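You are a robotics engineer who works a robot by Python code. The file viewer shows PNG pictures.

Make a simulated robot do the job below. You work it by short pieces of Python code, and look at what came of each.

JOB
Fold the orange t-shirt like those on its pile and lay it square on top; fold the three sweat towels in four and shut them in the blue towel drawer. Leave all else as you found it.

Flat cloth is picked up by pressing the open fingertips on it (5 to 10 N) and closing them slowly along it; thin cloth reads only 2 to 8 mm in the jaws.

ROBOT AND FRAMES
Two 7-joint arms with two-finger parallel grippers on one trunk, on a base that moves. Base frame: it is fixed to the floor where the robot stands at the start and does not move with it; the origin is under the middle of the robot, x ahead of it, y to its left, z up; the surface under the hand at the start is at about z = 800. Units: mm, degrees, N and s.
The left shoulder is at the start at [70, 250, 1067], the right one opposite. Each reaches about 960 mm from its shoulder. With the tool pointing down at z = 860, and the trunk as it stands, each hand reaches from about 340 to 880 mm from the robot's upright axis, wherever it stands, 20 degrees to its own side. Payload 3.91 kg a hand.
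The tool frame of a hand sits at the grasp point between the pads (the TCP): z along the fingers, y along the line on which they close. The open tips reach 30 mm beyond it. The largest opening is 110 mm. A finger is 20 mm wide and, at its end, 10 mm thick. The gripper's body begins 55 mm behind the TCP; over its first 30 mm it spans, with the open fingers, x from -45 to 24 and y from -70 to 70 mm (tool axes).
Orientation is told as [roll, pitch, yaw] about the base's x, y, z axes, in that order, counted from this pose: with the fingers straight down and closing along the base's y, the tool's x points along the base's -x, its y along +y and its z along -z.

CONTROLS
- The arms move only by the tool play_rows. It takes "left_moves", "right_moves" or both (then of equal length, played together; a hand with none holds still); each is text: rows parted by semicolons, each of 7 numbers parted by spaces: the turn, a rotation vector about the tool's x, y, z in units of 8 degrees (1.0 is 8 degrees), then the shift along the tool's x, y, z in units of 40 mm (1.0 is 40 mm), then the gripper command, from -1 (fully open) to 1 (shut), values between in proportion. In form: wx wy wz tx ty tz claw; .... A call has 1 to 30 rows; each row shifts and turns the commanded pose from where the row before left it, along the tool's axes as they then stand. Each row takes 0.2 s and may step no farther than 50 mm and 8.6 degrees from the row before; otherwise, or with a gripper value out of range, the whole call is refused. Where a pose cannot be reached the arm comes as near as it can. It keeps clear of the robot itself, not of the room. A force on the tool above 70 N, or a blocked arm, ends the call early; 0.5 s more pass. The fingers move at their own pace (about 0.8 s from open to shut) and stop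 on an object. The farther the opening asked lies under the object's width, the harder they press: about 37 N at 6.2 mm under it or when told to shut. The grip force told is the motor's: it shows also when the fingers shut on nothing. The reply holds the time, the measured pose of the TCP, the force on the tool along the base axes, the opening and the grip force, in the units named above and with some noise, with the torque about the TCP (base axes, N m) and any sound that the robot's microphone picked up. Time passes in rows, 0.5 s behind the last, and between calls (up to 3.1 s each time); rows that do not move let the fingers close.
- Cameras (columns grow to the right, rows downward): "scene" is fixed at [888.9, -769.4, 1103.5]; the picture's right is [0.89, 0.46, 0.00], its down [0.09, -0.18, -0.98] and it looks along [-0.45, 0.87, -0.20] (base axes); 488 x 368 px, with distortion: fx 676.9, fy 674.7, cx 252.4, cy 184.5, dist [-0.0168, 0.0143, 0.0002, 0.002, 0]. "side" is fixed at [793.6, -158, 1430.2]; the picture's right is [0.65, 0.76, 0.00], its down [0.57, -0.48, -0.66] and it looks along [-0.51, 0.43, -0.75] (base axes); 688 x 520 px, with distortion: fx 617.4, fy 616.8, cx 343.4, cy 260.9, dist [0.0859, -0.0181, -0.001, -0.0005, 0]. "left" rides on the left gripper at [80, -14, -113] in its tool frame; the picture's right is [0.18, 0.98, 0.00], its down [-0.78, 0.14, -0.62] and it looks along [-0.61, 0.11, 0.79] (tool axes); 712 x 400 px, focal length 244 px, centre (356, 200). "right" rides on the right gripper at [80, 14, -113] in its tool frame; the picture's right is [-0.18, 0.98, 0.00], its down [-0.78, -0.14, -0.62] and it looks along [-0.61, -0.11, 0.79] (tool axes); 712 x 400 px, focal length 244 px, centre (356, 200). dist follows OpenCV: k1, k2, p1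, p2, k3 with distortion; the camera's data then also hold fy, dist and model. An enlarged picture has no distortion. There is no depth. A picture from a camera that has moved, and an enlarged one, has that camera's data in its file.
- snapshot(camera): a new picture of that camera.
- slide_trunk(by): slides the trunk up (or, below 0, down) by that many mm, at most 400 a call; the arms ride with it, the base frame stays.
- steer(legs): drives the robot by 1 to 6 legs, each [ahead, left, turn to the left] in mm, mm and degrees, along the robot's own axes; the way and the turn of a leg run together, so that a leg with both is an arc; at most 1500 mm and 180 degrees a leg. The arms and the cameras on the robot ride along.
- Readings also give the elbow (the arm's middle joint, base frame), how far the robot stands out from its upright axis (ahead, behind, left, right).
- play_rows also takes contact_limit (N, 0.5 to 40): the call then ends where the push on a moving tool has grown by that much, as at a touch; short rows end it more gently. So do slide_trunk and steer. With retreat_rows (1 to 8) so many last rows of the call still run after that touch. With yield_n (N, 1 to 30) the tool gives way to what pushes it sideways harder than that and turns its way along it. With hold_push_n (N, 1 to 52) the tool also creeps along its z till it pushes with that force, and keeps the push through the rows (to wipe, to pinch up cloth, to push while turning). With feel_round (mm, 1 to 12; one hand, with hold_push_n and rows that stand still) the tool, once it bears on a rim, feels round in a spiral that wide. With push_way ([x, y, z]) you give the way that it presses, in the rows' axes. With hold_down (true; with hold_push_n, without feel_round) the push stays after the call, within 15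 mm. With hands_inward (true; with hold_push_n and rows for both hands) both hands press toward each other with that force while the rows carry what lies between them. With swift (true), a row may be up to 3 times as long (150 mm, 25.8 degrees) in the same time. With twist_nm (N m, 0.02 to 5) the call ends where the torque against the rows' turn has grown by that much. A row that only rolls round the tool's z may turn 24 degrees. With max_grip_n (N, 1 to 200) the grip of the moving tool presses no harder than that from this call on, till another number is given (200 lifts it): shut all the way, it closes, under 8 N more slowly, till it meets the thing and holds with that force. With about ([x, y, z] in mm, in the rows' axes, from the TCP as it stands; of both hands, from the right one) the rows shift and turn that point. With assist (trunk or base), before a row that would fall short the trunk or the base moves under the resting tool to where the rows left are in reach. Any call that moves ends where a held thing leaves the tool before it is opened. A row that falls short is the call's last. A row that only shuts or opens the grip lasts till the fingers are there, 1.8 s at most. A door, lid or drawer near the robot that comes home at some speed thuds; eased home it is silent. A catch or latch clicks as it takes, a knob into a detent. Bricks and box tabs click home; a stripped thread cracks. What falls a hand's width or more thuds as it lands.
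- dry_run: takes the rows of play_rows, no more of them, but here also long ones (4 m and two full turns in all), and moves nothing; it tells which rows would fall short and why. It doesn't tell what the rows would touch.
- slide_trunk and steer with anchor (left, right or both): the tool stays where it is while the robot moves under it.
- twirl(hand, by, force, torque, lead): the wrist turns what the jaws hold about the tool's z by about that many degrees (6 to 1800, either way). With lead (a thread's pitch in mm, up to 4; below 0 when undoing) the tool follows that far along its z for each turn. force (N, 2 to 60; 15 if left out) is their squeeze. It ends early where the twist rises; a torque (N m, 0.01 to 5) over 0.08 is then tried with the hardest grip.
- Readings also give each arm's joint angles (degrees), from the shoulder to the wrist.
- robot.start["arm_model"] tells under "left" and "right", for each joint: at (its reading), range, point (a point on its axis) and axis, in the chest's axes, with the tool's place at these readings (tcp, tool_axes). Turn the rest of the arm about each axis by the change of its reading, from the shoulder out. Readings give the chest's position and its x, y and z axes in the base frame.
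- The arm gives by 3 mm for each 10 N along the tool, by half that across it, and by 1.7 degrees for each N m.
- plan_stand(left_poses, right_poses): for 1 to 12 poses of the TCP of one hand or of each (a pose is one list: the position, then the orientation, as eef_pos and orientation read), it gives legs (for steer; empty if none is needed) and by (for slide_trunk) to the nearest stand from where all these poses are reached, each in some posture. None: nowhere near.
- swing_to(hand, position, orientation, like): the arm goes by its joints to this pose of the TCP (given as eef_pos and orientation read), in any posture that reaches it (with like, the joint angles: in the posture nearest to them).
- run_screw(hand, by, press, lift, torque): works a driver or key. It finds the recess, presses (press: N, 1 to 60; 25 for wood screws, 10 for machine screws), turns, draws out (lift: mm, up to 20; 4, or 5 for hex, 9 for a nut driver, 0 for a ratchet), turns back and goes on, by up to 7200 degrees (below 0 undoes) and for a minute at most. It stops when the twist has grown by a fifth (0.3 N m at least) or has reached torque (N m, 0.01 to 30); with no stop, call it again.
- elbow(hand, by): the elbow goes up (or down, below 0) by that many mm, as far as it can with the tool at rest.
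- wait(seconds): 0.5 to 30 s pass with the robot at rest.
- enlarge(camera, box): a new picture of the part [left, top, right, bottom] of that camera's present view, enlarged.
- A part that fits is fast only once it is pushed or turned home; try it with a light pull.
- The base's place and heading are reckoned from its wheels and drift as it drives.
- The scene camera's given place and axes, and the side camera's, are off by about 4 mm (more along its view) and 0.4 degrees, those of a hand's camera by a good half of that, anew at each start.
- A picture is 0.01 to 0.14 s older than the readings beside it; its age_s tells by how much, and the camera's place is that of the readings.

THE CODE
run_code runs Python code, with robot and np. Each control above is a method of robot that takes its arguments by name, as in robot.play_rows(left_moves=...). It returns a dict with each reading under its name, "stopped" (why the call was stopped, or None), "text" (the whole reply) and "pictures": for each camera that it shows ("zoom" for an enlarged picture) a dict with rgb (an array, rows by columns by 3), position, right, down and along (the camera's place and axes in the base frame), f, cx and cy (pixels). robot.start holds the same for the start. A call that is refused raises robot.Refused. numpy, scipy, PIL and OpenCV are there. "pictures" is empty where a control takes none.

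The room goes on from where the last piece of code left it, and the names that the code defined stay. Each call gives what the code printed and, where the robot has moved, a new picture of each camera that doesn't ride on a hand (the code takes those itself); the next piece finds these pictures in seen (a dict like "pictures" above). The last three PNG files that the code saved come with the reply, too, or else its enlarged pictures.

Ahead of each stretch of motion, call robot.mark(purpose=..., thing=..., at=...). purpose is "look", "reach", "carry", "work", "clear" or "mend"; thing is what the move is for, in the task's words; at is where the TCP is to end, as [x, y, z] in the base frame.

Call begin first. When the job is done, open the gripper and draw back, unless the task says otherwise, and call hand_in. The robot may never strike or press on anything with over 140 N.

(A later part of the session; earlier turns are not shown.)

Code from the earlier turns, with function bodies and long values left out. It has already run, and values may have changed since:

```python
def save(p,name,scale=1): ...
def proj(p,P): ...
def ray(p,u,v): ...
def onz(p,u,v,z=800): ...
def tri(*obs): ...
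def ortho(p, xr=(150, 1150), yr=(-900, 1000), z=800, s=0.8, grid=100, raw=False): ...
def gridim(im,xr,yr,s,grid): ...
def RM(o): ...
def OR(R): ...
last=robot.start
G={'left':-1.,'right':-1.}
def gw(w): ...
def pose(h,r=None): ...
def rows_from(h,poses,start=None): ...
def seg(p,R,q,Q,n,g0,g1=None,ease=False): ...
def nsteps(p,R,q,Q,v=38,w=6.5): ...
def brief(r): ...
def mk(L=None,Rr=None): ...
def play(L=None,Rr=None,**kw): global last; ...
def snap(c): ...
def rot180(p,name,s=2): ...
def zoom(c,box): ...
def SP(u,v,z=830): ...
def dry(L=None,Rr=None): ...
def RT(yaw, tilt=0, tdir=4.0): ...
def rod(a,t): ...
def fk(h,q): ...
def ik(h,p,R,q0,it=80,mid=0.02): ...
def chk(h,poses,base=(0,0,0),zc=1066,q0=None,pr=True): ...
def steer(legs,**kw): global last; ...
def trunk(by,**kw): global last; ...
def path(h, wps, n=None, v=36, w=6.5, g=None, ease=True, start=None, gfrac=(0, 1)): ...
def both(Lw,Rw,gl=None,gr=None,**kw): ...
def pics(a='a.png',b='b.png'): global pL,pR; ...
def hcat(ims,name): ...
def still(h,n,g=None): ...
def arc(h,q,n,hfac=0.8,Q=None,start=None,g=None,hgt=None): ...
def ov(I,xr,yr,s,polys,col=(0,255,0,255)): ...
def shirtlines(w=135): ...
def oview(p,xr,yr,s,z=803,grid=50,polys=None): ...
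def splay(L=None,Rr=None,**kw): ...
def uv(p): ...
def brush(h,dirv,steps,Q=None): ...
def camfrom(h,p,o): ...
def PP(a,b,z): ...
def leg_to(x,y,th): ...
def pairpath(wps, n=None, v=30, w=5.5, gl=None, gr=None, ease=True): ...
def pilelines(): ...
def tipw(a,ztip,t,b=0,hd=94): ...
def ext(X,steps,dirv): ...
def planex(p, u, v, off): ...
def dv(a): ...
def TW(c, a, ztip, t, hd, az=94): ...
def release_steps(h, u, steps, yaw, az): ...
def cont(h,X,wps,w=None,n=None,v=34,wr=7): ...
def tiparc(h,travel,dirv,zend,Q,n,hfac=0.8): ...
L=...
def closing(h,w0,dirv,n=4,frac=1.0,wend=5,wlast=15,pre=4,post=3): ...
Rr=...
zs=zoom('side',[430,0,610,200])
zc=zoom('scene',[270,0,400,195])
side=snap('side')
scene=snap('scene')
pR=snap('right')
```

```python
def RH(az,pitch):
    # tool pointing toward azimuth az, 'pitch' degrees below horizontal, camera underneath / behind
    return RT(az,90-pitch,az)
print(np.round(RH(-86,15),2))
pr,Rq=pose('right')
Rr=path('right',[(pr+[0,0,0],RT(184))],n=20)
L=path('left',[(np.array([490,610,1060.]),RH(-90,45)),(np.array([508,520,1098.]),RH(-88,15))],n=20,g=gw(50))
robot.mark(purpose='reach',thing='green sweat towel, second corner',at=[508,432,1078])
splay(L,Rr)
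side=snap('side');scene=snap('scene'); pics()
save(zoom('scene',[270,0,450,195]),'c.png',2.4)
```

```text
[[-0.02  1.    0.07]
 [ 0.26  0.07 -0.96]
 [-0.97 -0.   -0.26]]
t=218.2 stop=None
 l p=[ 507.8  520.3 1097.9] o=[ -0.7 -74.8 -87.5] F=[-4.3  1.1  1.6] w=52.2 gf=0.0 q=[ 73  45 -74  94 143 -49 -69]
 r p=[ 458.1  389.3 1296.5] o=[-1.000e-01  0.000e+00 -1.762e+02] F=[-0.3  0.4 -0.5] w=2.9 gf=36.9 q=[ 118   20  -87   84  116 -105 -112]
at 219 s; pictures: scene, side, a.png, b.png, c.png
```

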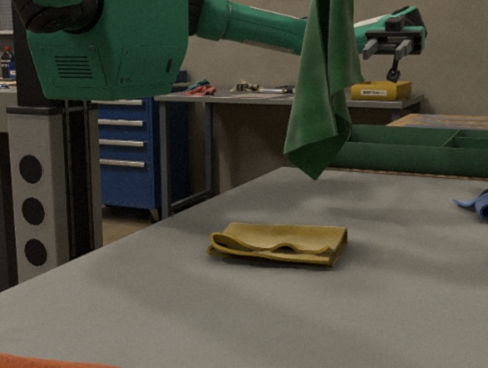

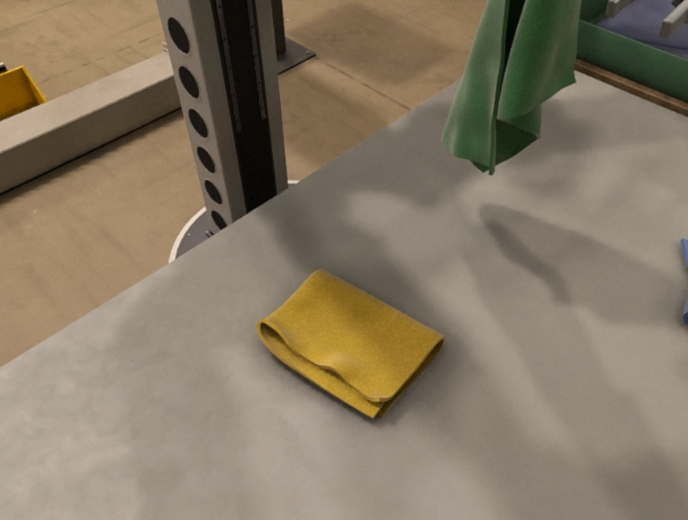

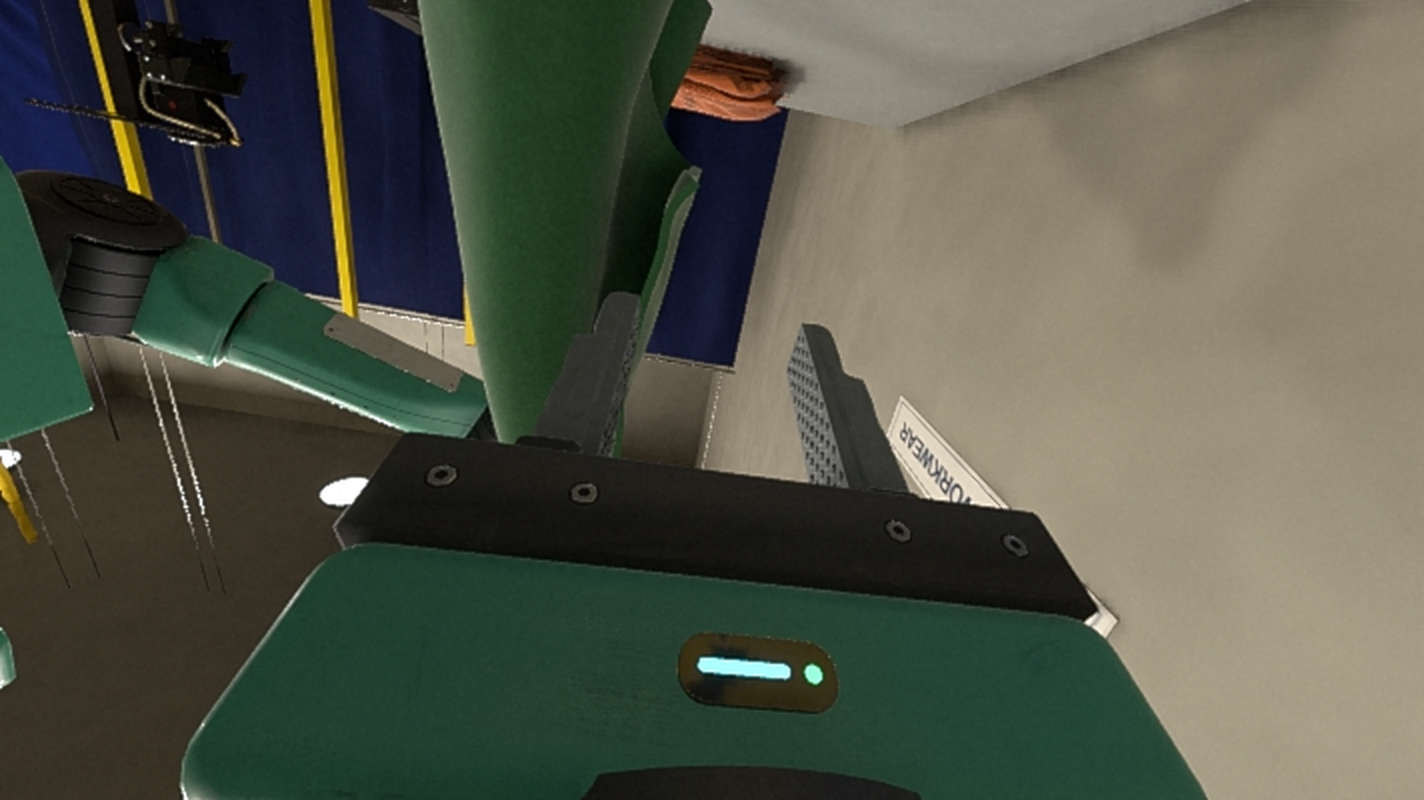

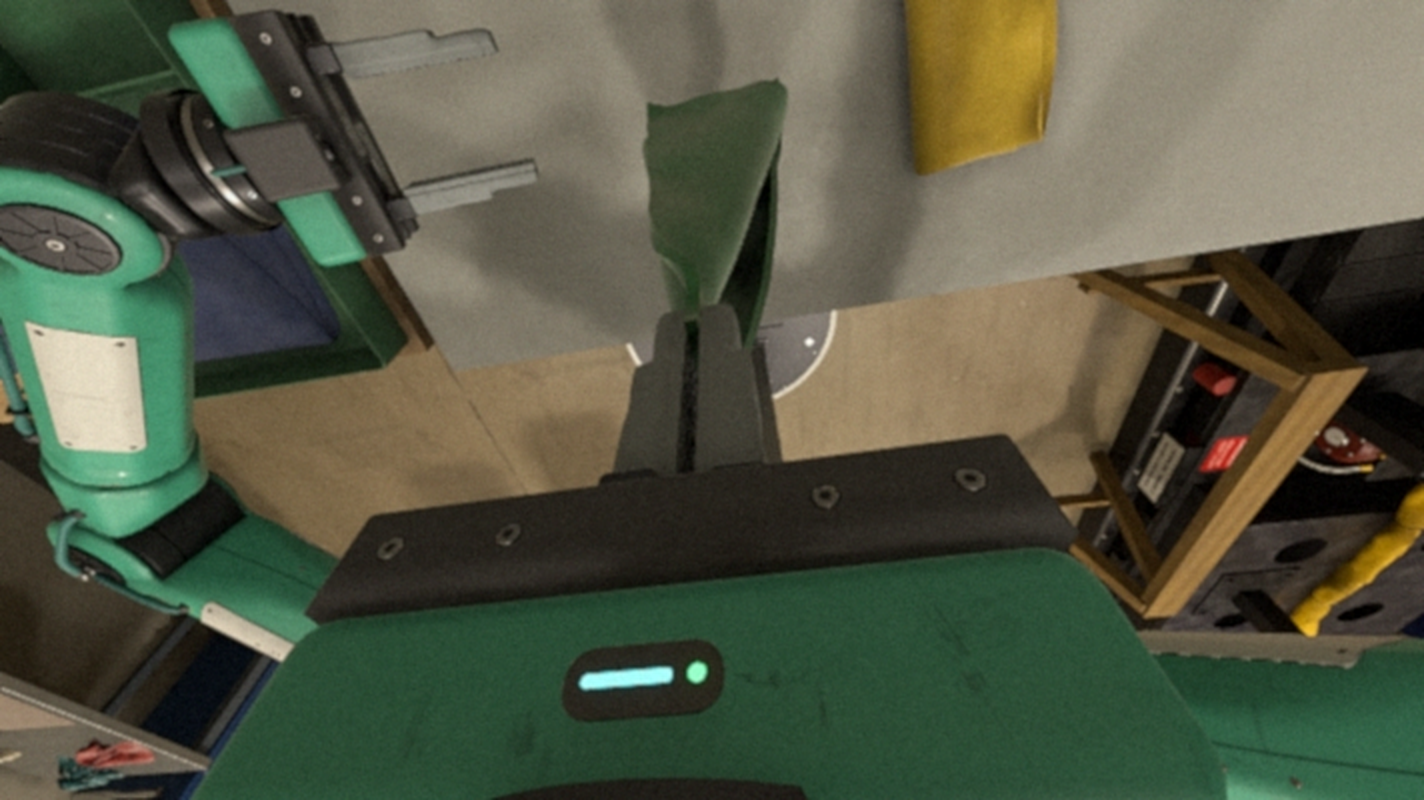

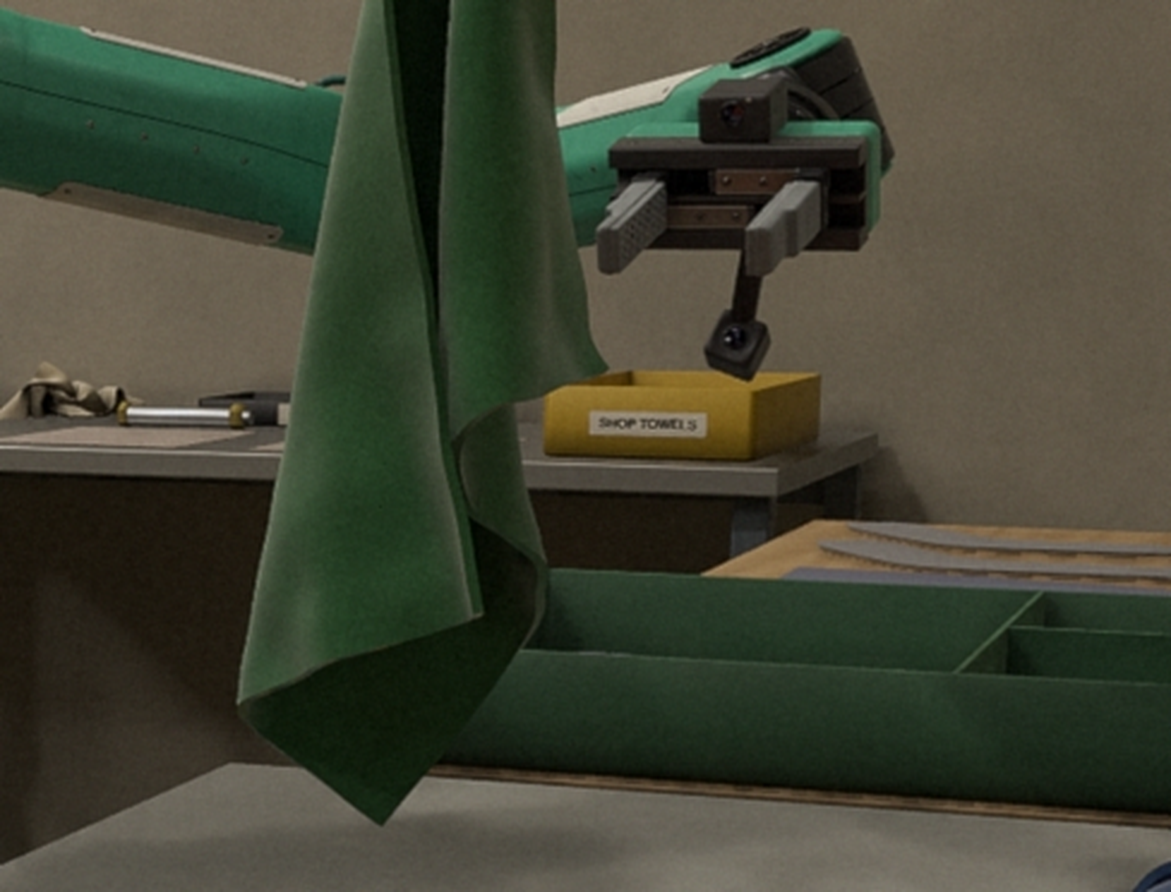

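```python
A,e=tri((pL,695/2,172/2),(pR,650/2,103/2)); print(A,e)
print(tri((side,575,82),(scene,362,81)))
print('edge up',tri((pL,668/2,225/2),(pR,645/2,145/2)))
def pj(p,P): return np.round(proj(p,P)[0]*2)
pl,Rl=pose('left'); print('L tips in R cam',pj(pR,pl+Rl@[0,26,30]),pj(pR,pl+Rl@[0,-26,30]))
for z in [1060,1080,1100,1120]:
    print(z,[ (x,pj(pL,[x,428,z]).tolist()) for x in (480,490,500)])
```

```text
[ 499.40170585  425.13307841 1041.79576137] [1.4358189412501412, 1.4358189412502453]
(array([ 495.09575048,  425.22101556, 1044.38793757]), [2.347702945092129, 2.347702945092076])
edge up (array([ 485.41707006,  429.76727903, 1064.96862444]), [4.430053726085358, 4.430053726085275])
L tips in R cam [506.  59.] [541. 163.]
1060 [(480, [646.0, 210.0]), (490, [670.0, 214.0]), (500, [693.0, 219.0])]
1080 [(480, [641.0, 258.0]), (490, [664.0, 262.0]), (500, [686.0, 266.0])]
1100 [(480, [635.0, 304.0]), (490, [658.0, 307.0]), (500, [679.0, 310.0])]
1120 [(480, [631.0, 346.0]), (490, [652.0, 349.0]), (500, [673.0, 352.0])]
at 219 s; pictures: none, as the robot has not moved
```

```python
Q=RH(-88,15); T=np.array([492,427,1062.])
L=path('left',[(T-Q[:,2]*58,Q),(T,Q)],n=8,g=gw(36),gfrac=(0,0.4))
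splay(L,None)
pics(None,None); save(zoom('left',[260,40,460,220]),'a.png',1.5); save(zoom('right',[230,0,430,150]),'b.png',1.5)
```

```text
t=221.4 stop=None
 l p=[ 493.4  426.  1061.4] o=[  1.  -75.  -88.8] F=[-4.2  1.1  1.9] w=37.1 gf=0.1 q=[ 72  37 -78  96 137 -38 -65]
 r p=[ 458.   388.7 1296.7] o=[-1.000e-01  0.000e+00 -1.763e+02] F=[-0.1  0.4 -0.2] w=2.9 gf=37.0 q=[ 118   21  -87   84  116 -105 -112]
at 221 s; pictures: scene, side, a.png, b.png
```

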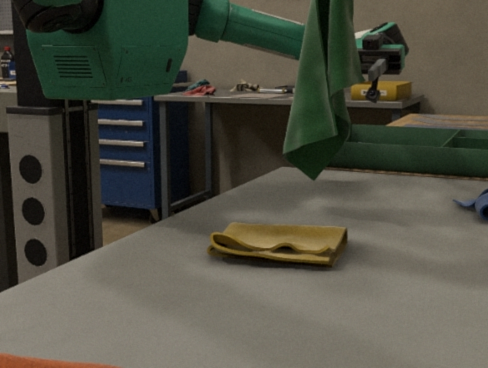

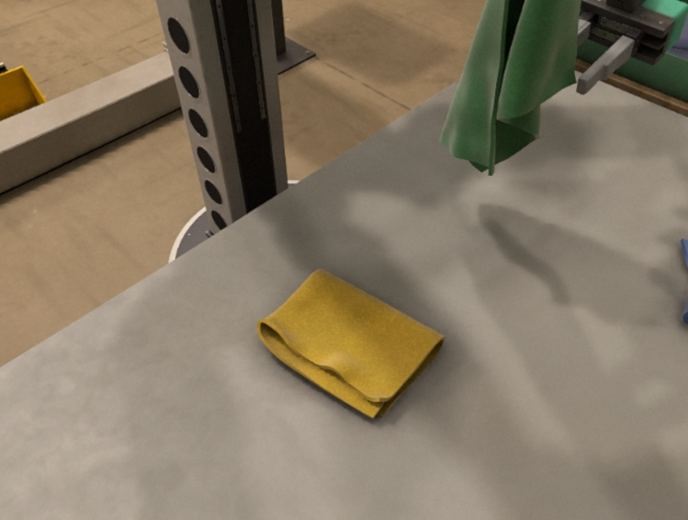

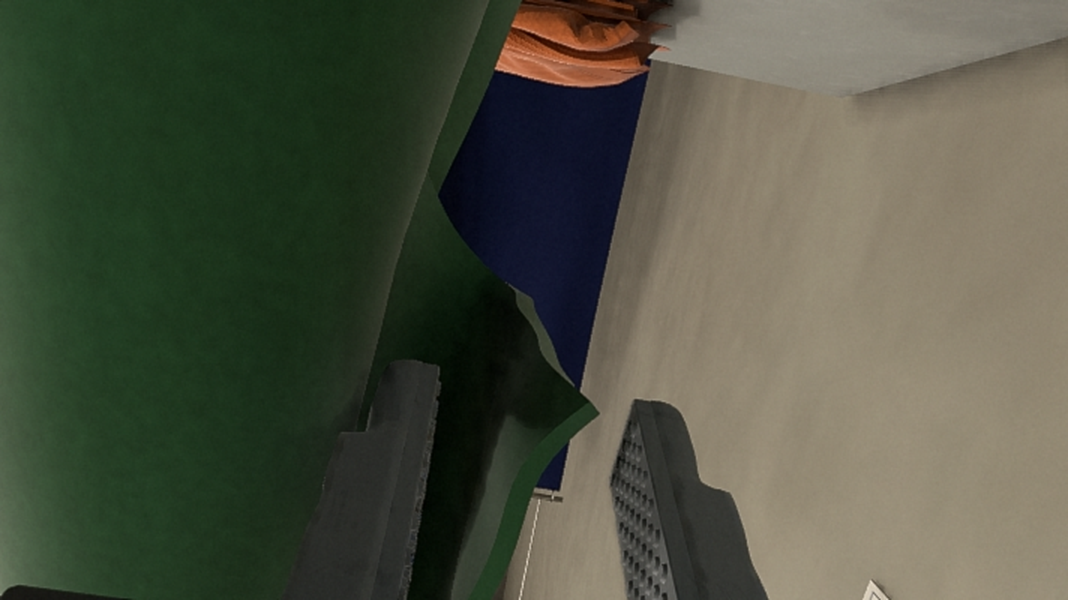

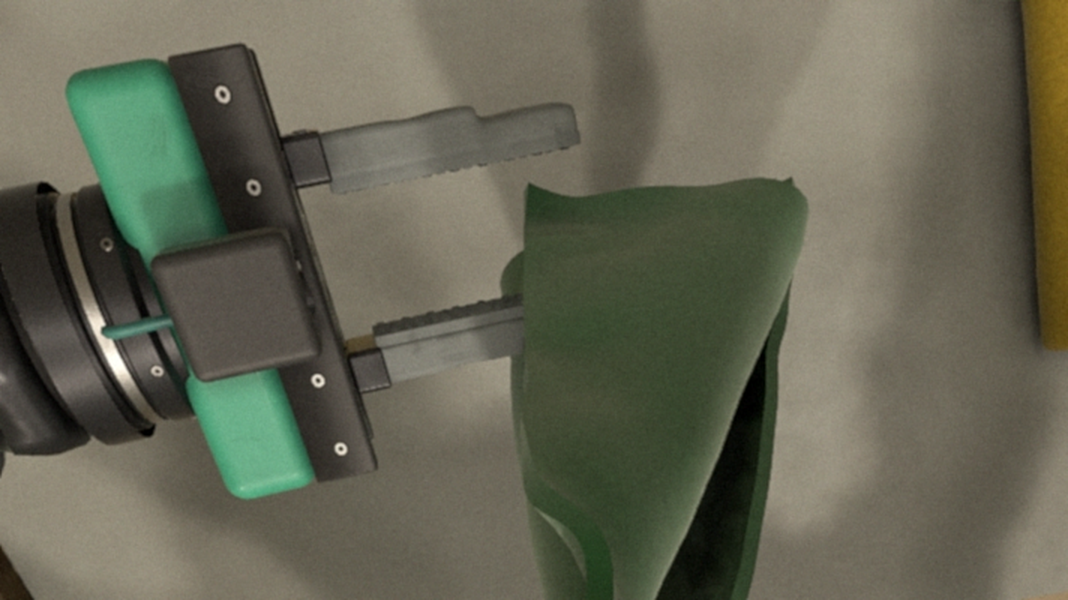

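```python
import inspect
print(pose('left')); print(pose('right')); print(G)
```

```text
(array([ 493.4,  426. , 1061.4]), array([[-0.0054203 ,  0.99927537,  0.03767432],
       [ 0.25876228,  0.03779326, -0.9652014 ],
       [-0.96592583,  0.00451702, -0.25877963]]))
(array([ 458. ,  388.7, 1296.7]), array([[ 9.97915618e-01,  6.45322100e-02, -1.12630068e-04],
       [ 6.45323083e-02, -9.97914098e-01,  1.74169044e-03],
       [ 0.00000000e+00, -1.74532837e-03, -9.99998477e-01]]))
{'left': 0.34545454545454546, 'right': 1.0}
at 221 s; pictures: none, as the robot has not moved
```

```python
pics('a.png','b.png'); ps=snap('side'); sc=snap('scene')
from PIL import Image
save(ps,'c.png',1.5)
print(last['text'])
```

```text
t: 221.4
left_eef_pos: [493.4, 426.0, 1061.4]
left_orientation: [1.0, -75.0, -88.8]
left_contact_force: [-4.2, 1.1, 1.9]
left_moment: [0.2, -0.16, 0.53]
left_gripper_width: 37.1
left_grip_force: 0.1
left_joint angles: [71.7, 36.6, -77.9, 96.5, 136.7, -37.5, -65.4]
left_elbow: [248.8, 897.0, 1101.9]
right_eef_pos: [458.0, 388.7, 1296.7]
right_orientation: [-0.1, 0.0, -176.3]
right_contact_force: [-0.1, 0.4, -0.2]
right_moment: [-0.04, -0.01, -0.09]
right_gripper_width: 2.9
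right_grip_force: 37.0
right_joint angles: [118.4, 20.6, -86.8, 84.3, 115.7, -104.8, -112.0]
right_elbow: [322.9, 56.0, 1385.0]
left joints allow a turn about the tool's z of: [120.0, -250.0]
trunk travel left (down, up): [-637.0, 303.0]
robot x, y, heading: [-104.6, 399.7, 3.6]
stands out: [670.0, 290.0, 550.0, 440.0]
chest position: [-100.7, 400.6, 1202.5]
chest axes: [[0.9978, 0.0665, -0.0044], [-0.0665, 0.9978, -0.0004], [0.0044, 0.0007, 1.0]]
at 221 s; pictures: a.png, b.png, c.png
```

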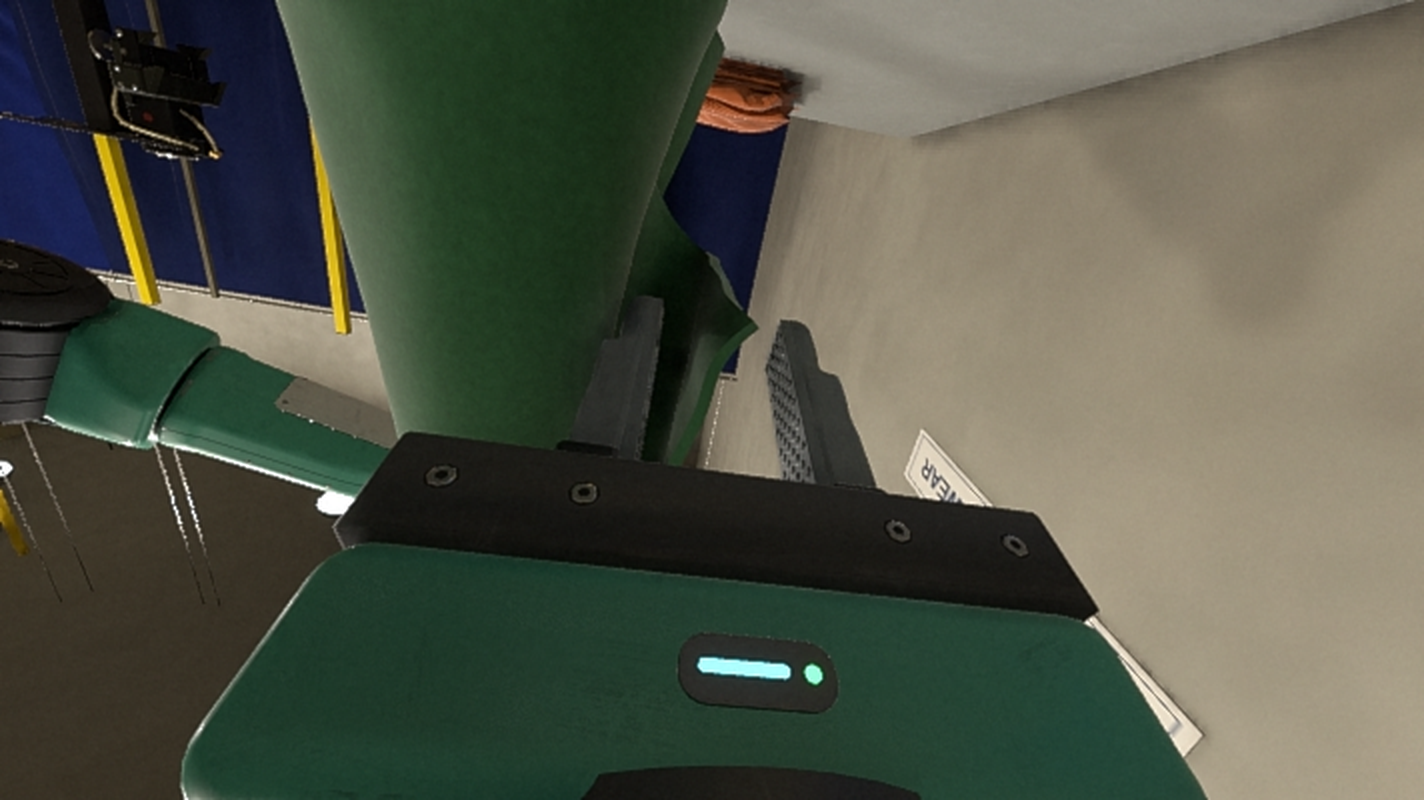

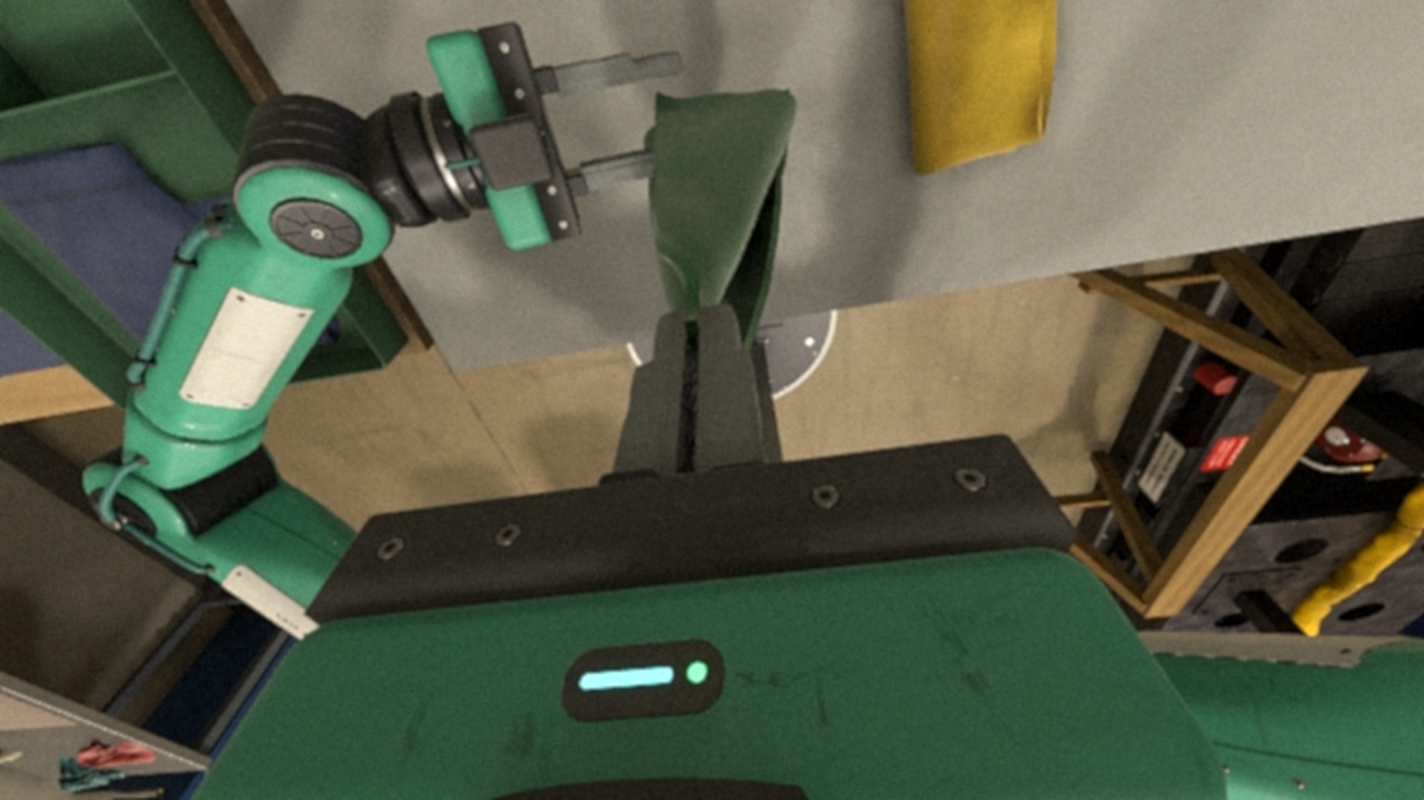

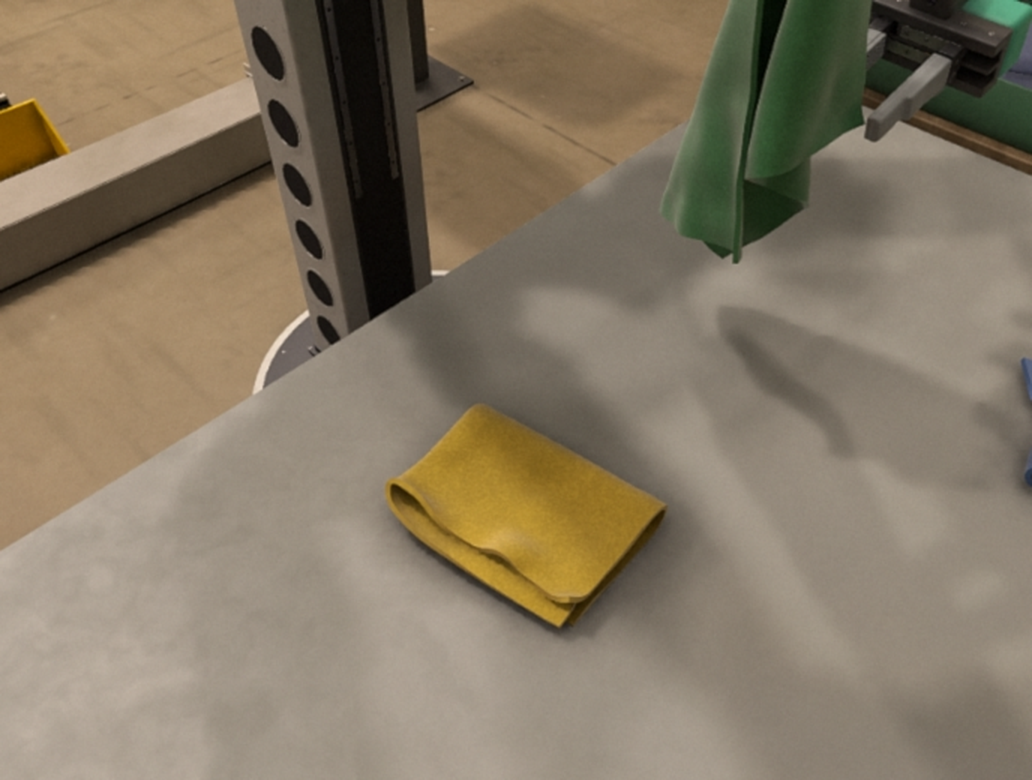

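```python
p,R=pose('left')
q=p+R[:,2]*5+np.array([2,0,1.5])
robot.mark(purpose='reach',thing='green sweat towel',at=[float(x) for x in q])
L=[(p+(q-p)*0.6,R,G['left']),(q,R,gw(22)),(q,R,1.0),(q,R,1.0),(q,R,1.0)]
r=splay(L,None)
pics('a.png','b.png')
```

```text
t=223.0 stop=None
 l p=[ 494.9  421.  1061.6] o=[  0.1 -75.1 -87.9] F=[-4.1  1.3  1.6] w=2.9 gf=36.4 q=[ 73  36 -79  96 138 -37 -66]
 r p=[ 458.   388.8 1296.7] o=[-1.000e-01  0.000e+00 -1.763e+02] F=[ 0.   0.1 -0.3] w=2.9 gf=37.4 q=[ 118   20  -87   84  116 -105 -112]
at 223 s; pictures: scene, side, a.png, b.png
```

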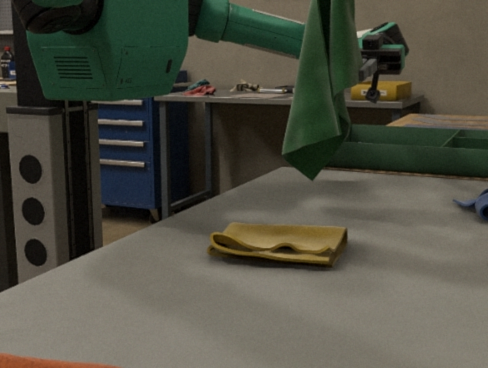

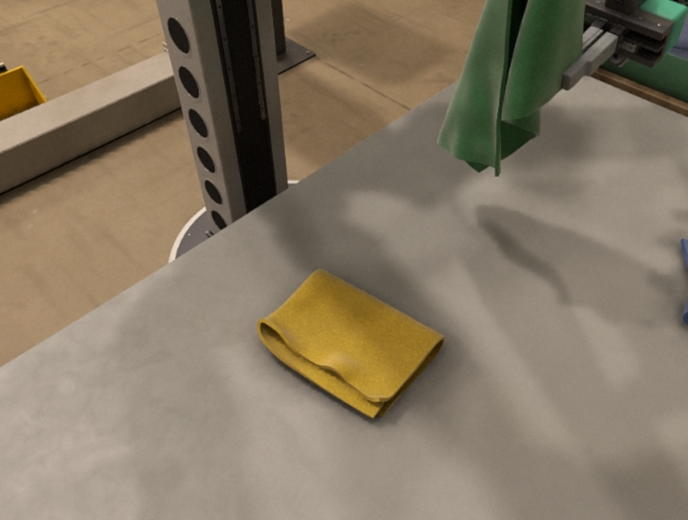

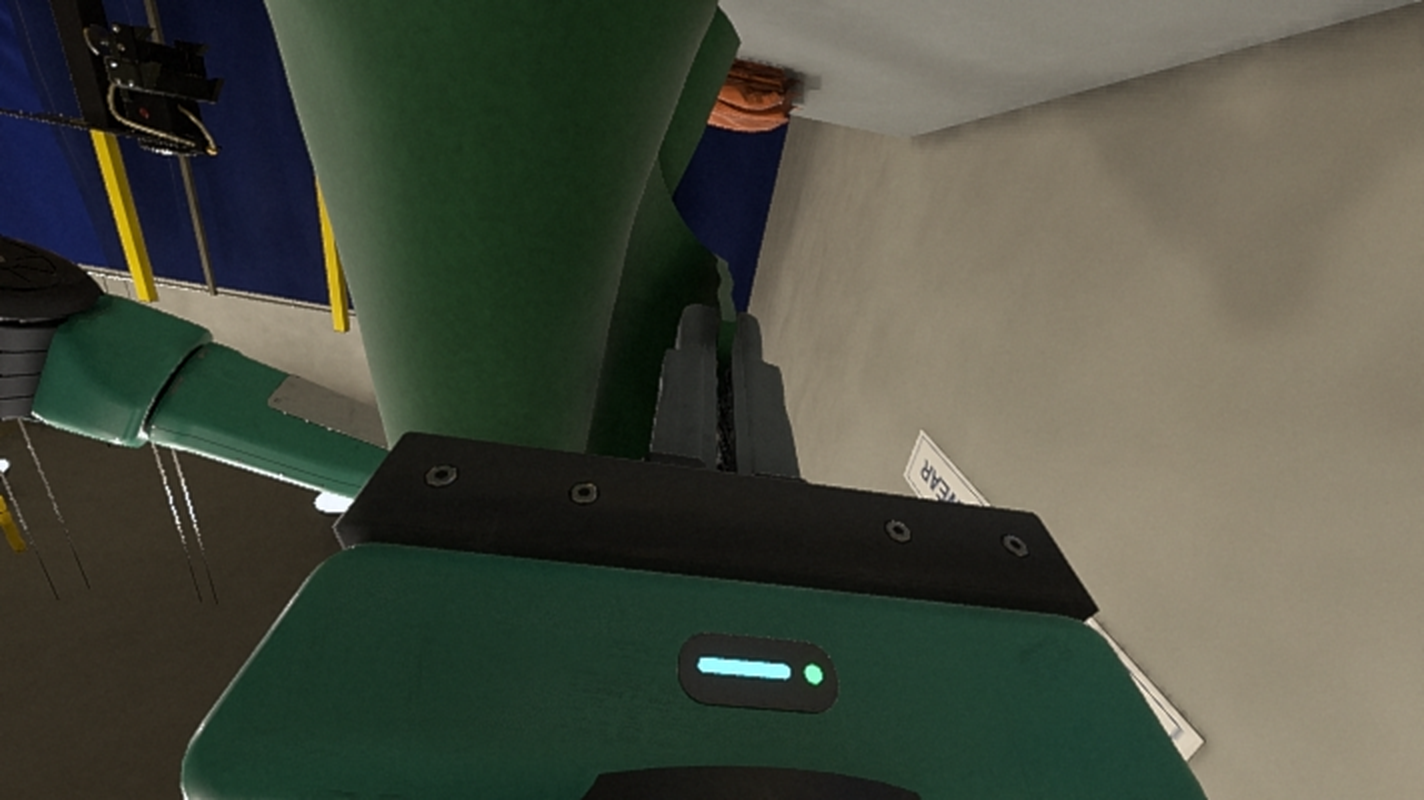

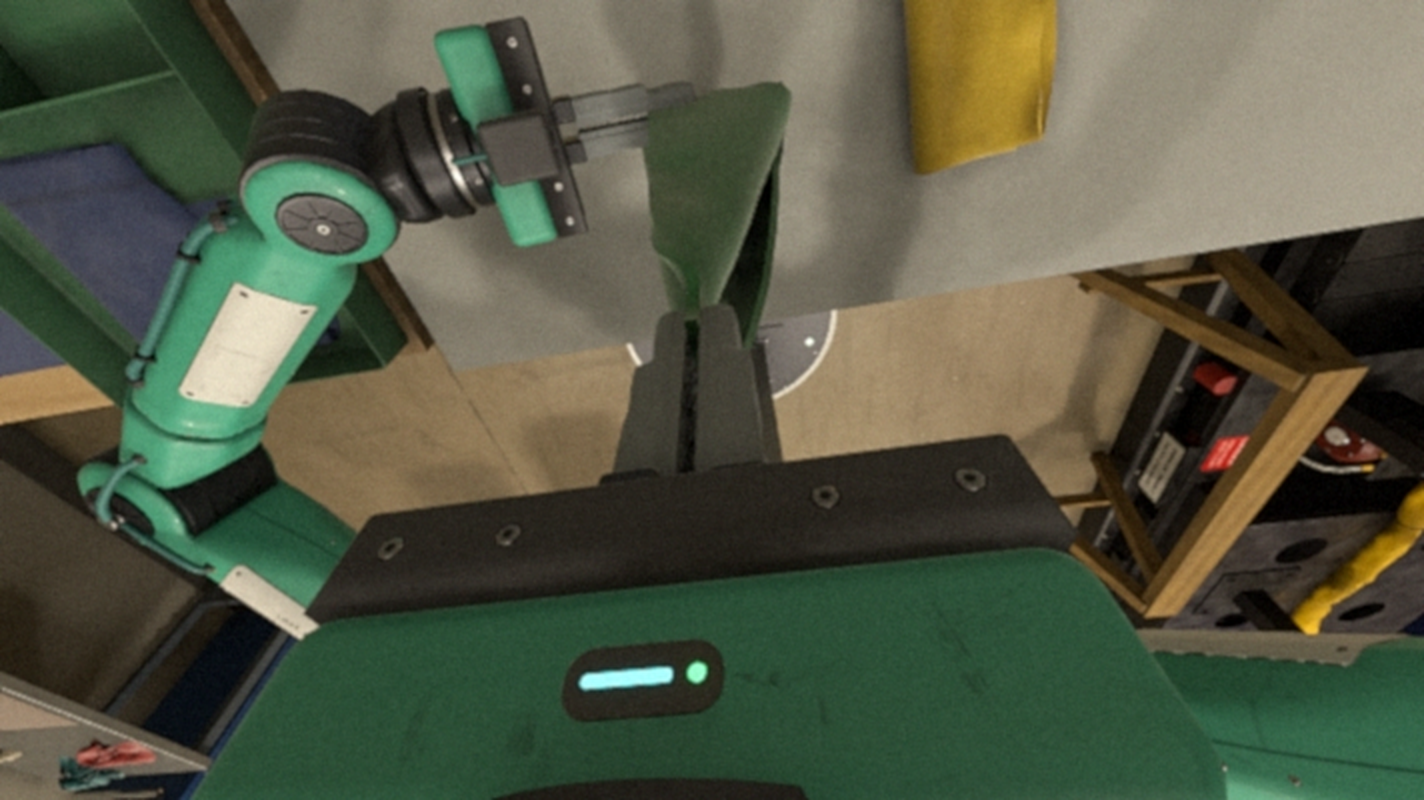

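```python
def base_now():
    b=last['robot x, y, heading'] if 'robot x, y, heading' in last else None
    return b
print([k for k in last.keys()])
B=tuple(last['robot x, y, heading']); zc=last['chest position'][2]
def hp(p,R,d): return (np.array(p,float)-R[:,2]*d,R)
def sph(th,az): return np.array([np.sin(np.radians(th))*np.cos(np.radians(az)),np.sin(np.radians(th))*np.sin(np.radians(az)),-np.cos(np.radians(th))])
pr,Rq=pose('right'); pl,Rl=pose('left')
tr=pr+Rq[:,2]*28; tl=pl+Rl[:,2]*15
print(tr,tl,np.linalg.norm(tr-tl))
Rt=[np.array([425,405,1265.]),np.array([385,432,1245.]),np.array([365,452,1200.])]
Rw=[hp(Rt[0],RT(184,10,4),28),hp(Rt[1],RT(184,22,4),28),hp(Rt[2],RT(184,32,4),28)]
Lt=[Rt[0]+200*sph(38,25),Rt[1]+195*sph(68,10),Rt[2]+195*sph(93,4)]
Lw=[hp(Lt[0],RH(-118,35),15),hp(Lt[1],RH(-152,62),15),hp(Lt[2],RH(-176,88),15)]
chk('left',Lw,B,zc);chk('right',Rw,B,zc)
L,Rr=both(Lw,Rw,v=28,w=6)
print(len(L)); print([round(np.linalg.norm(a[0]+a[1][:,2]*15-b[0]-b[1][:,2]*28)) for a,b in zip(L,Rr)])
print(dry(L,Rr))
```

```text
['stopped', 'text', 't', 'left_eef_pos', 'left_orientation', 'left_contact_force', 'left_mean force', 'left_moment', 'left_gripper_width', 'left_grip_force', 'left_joint angles', 'left_elbow', 'right_eef_pos', 'right_orientation', 'right_contact_force', 'right_mean force', 'right_moment', 'right_gripper_width', 'right_grip_force', 'right_joint angles', 'right_elbow', "left joints allow a turn about the tool's z of", 'trunk travel left (down, up)', 'robot x, y, heading', 'stands out', 'chest position', 'chest axes', 'pictures']
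[ 457.99684636  388.84876733 1268.70004265] [ 495.45733559  406.51507557 1057.74301398] 214.98431255519546
   l [ 542.  468. 1116.] q [ 87  23 -81  66 139 -85 -79] err 0 0 margin 25 j5 elbow [ 313.  816. 1187.]
   l [ 569.  467. 1185.] q [ 109    5 -110   43  141 -106 -116] err 0 0 margin 9 j6 elbow [ 326.  690. 1329.]
   l [ 560.  466. 1225.] q [ 122    8 -114   62  128  -91 -132] err 0 0 margin 24 j6 elbow [ 288.  711. 1405.]
   r [ 420.  405. 1293.] q [ 129   21  -97   94  117  -92 -108] err 0 0 margin 23 j6 elbow [ 285.   49. 1438.]
   r [ 375.  431. 1271.] q [133  19 -98 107 109 -83 -95] err 0 0 margin 32 j6 elbow [ 268.   58. 1462.]
   r [ 350.  451. 1224.] q [ 135   15 -102  117   98  -77  -81] err 0 0 margin 27 j4 elbow [ 264.   85. 1474.]
22
[213, 211, 208, 207, 205, 204, 202, 200, 198, 197, 196, 197, 197, 197, 196, 196, 196, 196, 196, 196, 195, 195]
every row is in reach
at 223 s; pictures: scene, side
```

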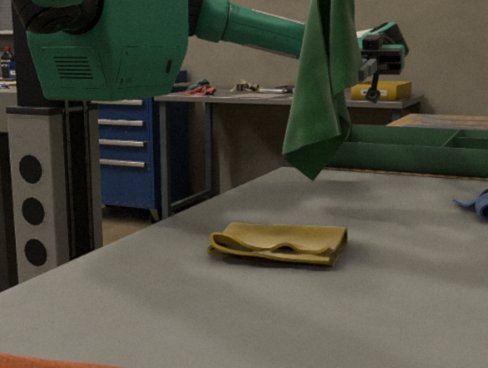

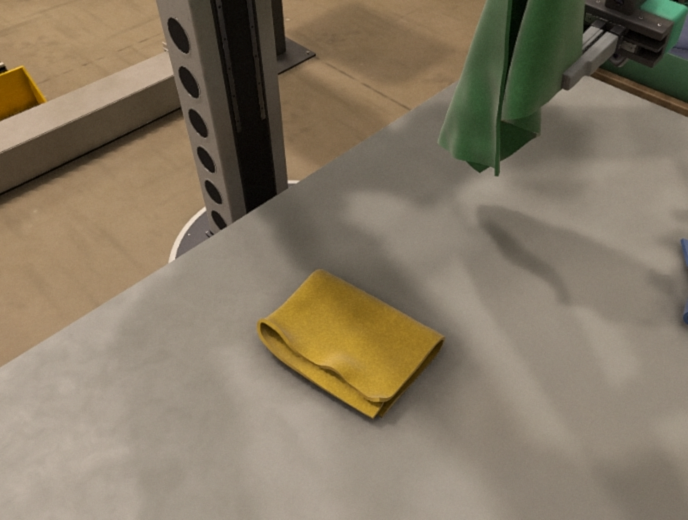

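```python
robot.mark(purpose='work',thing='green sweat towel',at=[float(x) for x in Lw[-1][0]])
r=splay(L,Rr)
pics('a.png','b.png')
```

```text
t=229.0 stop=None
 l p=[ 559.3  467.1 1226.1] o=[   0.    -1.7 -176.1] F=[-0.1  0.  -0.1] w=2.9 gf=37.3 q=[ 110   11  -90   64  108 -103 -125]
 r p=[ 350.1  451.2 1223.7] o=[-1.000e-01  3.220e+01 -1.761e+02] F=[-0.1  0.2  0.2] w=2.9 gf=37.2 q=[124  17 -91 118  91 -89 -79]
at 229 s; pictures: scene, side, a.png, b.png
```

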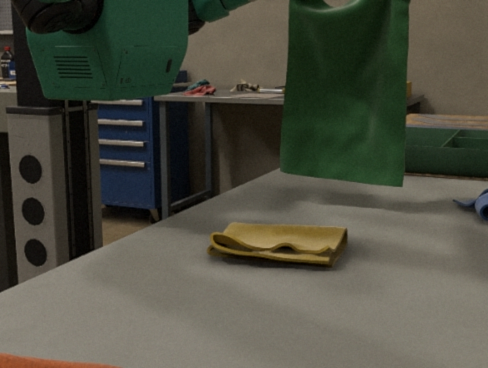

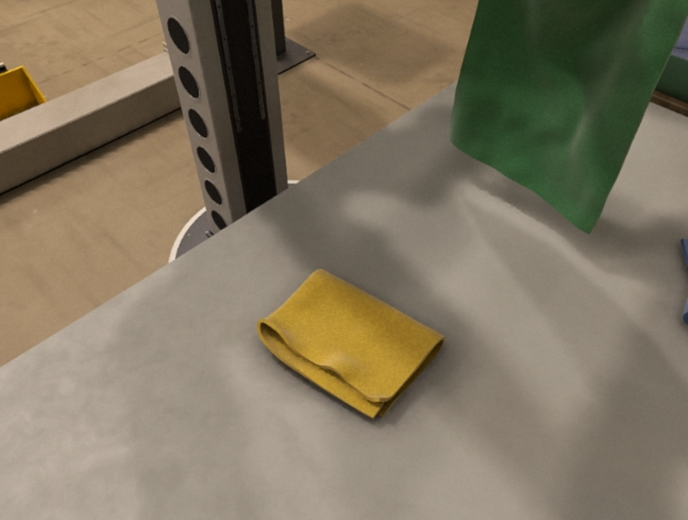

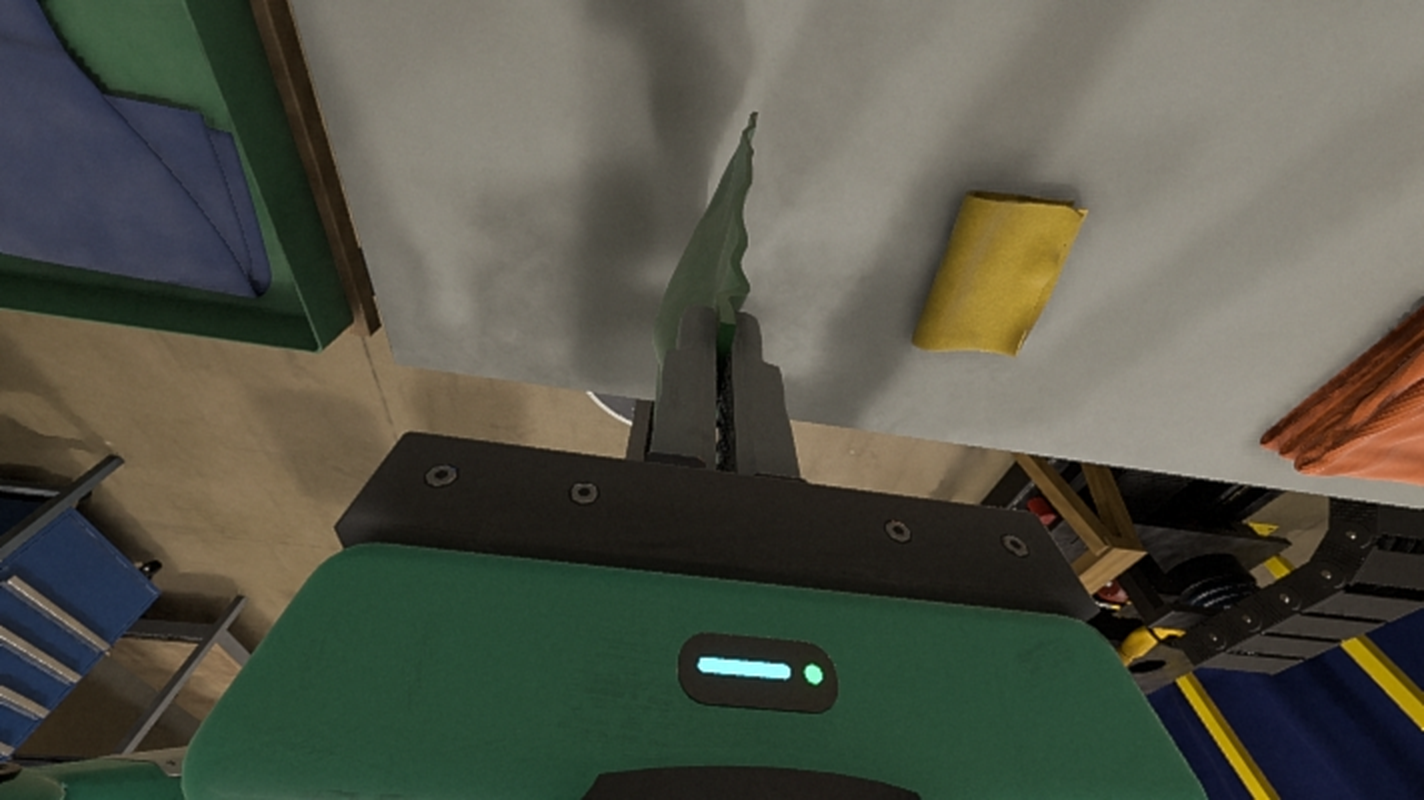

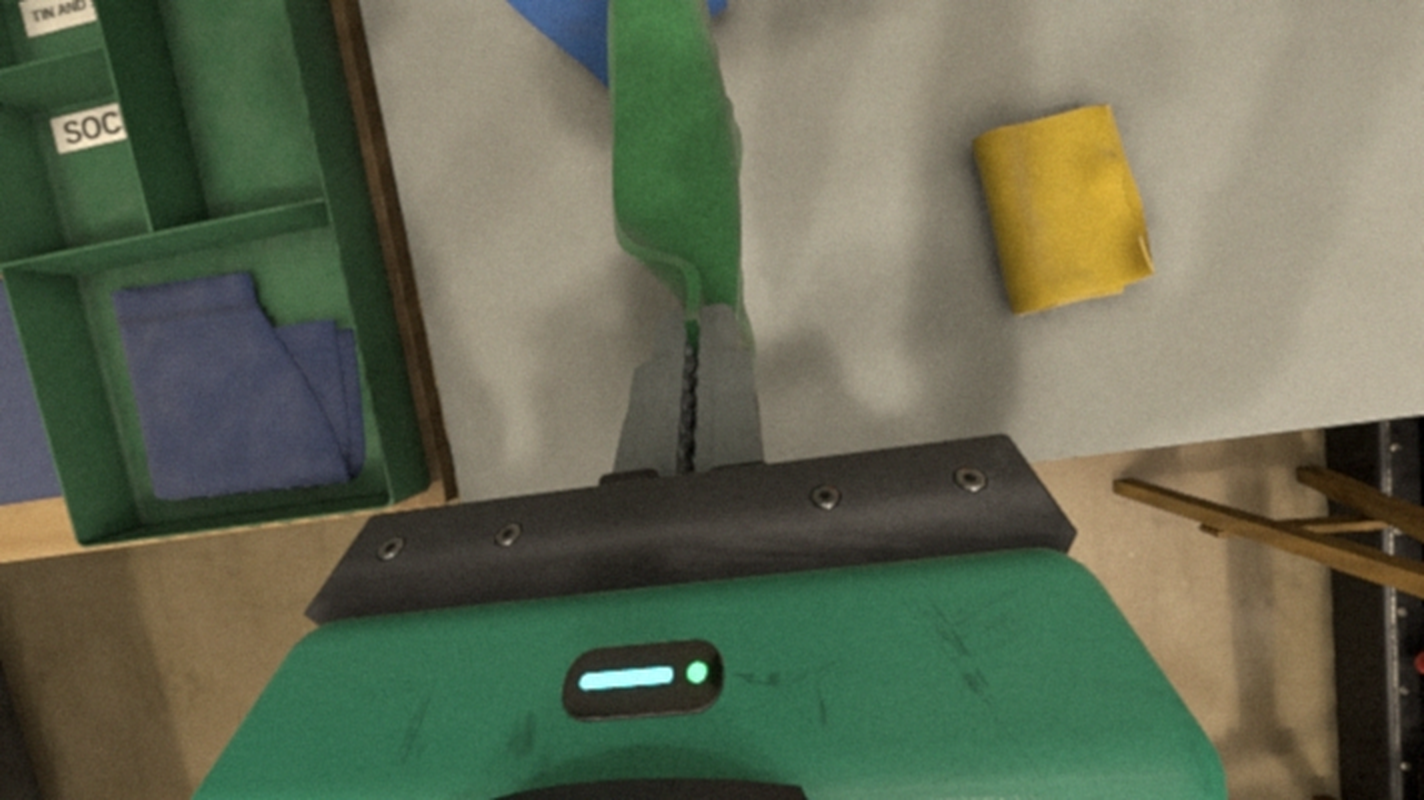

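```python
sc=snap('scene'); sd=snap('side')
z1=zoom('scene',[240,0,460,200]); z2=zoom('side',[420,40,688,260])
save(z1,'a.png',2); save(z2,'b.png',1.5)
print(z1['rgb'].shape,z2['rgb'].shape)
print(tri((sc,281,171),(sd,452,143)), tri((sc,402,186),(sd,589,232)))
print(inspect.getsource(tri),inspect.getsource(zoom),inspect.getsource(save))
```

```text
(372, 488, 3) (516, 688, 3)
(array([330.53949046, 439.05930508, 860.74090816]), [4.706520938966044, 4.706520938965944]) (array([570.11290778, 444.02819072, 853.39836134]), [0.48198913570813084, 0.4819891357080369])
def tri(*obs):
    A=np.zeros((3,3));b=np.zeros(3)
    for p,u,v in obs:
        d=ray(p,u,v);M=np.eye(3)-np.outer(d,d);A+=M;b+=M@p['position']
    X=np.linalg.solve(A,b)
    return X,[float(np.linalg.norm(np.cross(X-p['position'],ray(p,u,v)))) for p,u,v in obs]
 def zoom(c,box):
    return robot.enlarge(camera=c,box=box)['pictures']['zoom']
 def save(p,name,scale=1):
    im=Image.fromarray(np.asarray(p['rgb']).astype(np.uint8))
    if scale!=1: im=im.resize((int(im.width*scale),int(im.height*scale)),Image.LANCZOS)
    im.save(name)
at 231 s; pictures: a.png, b.png
```

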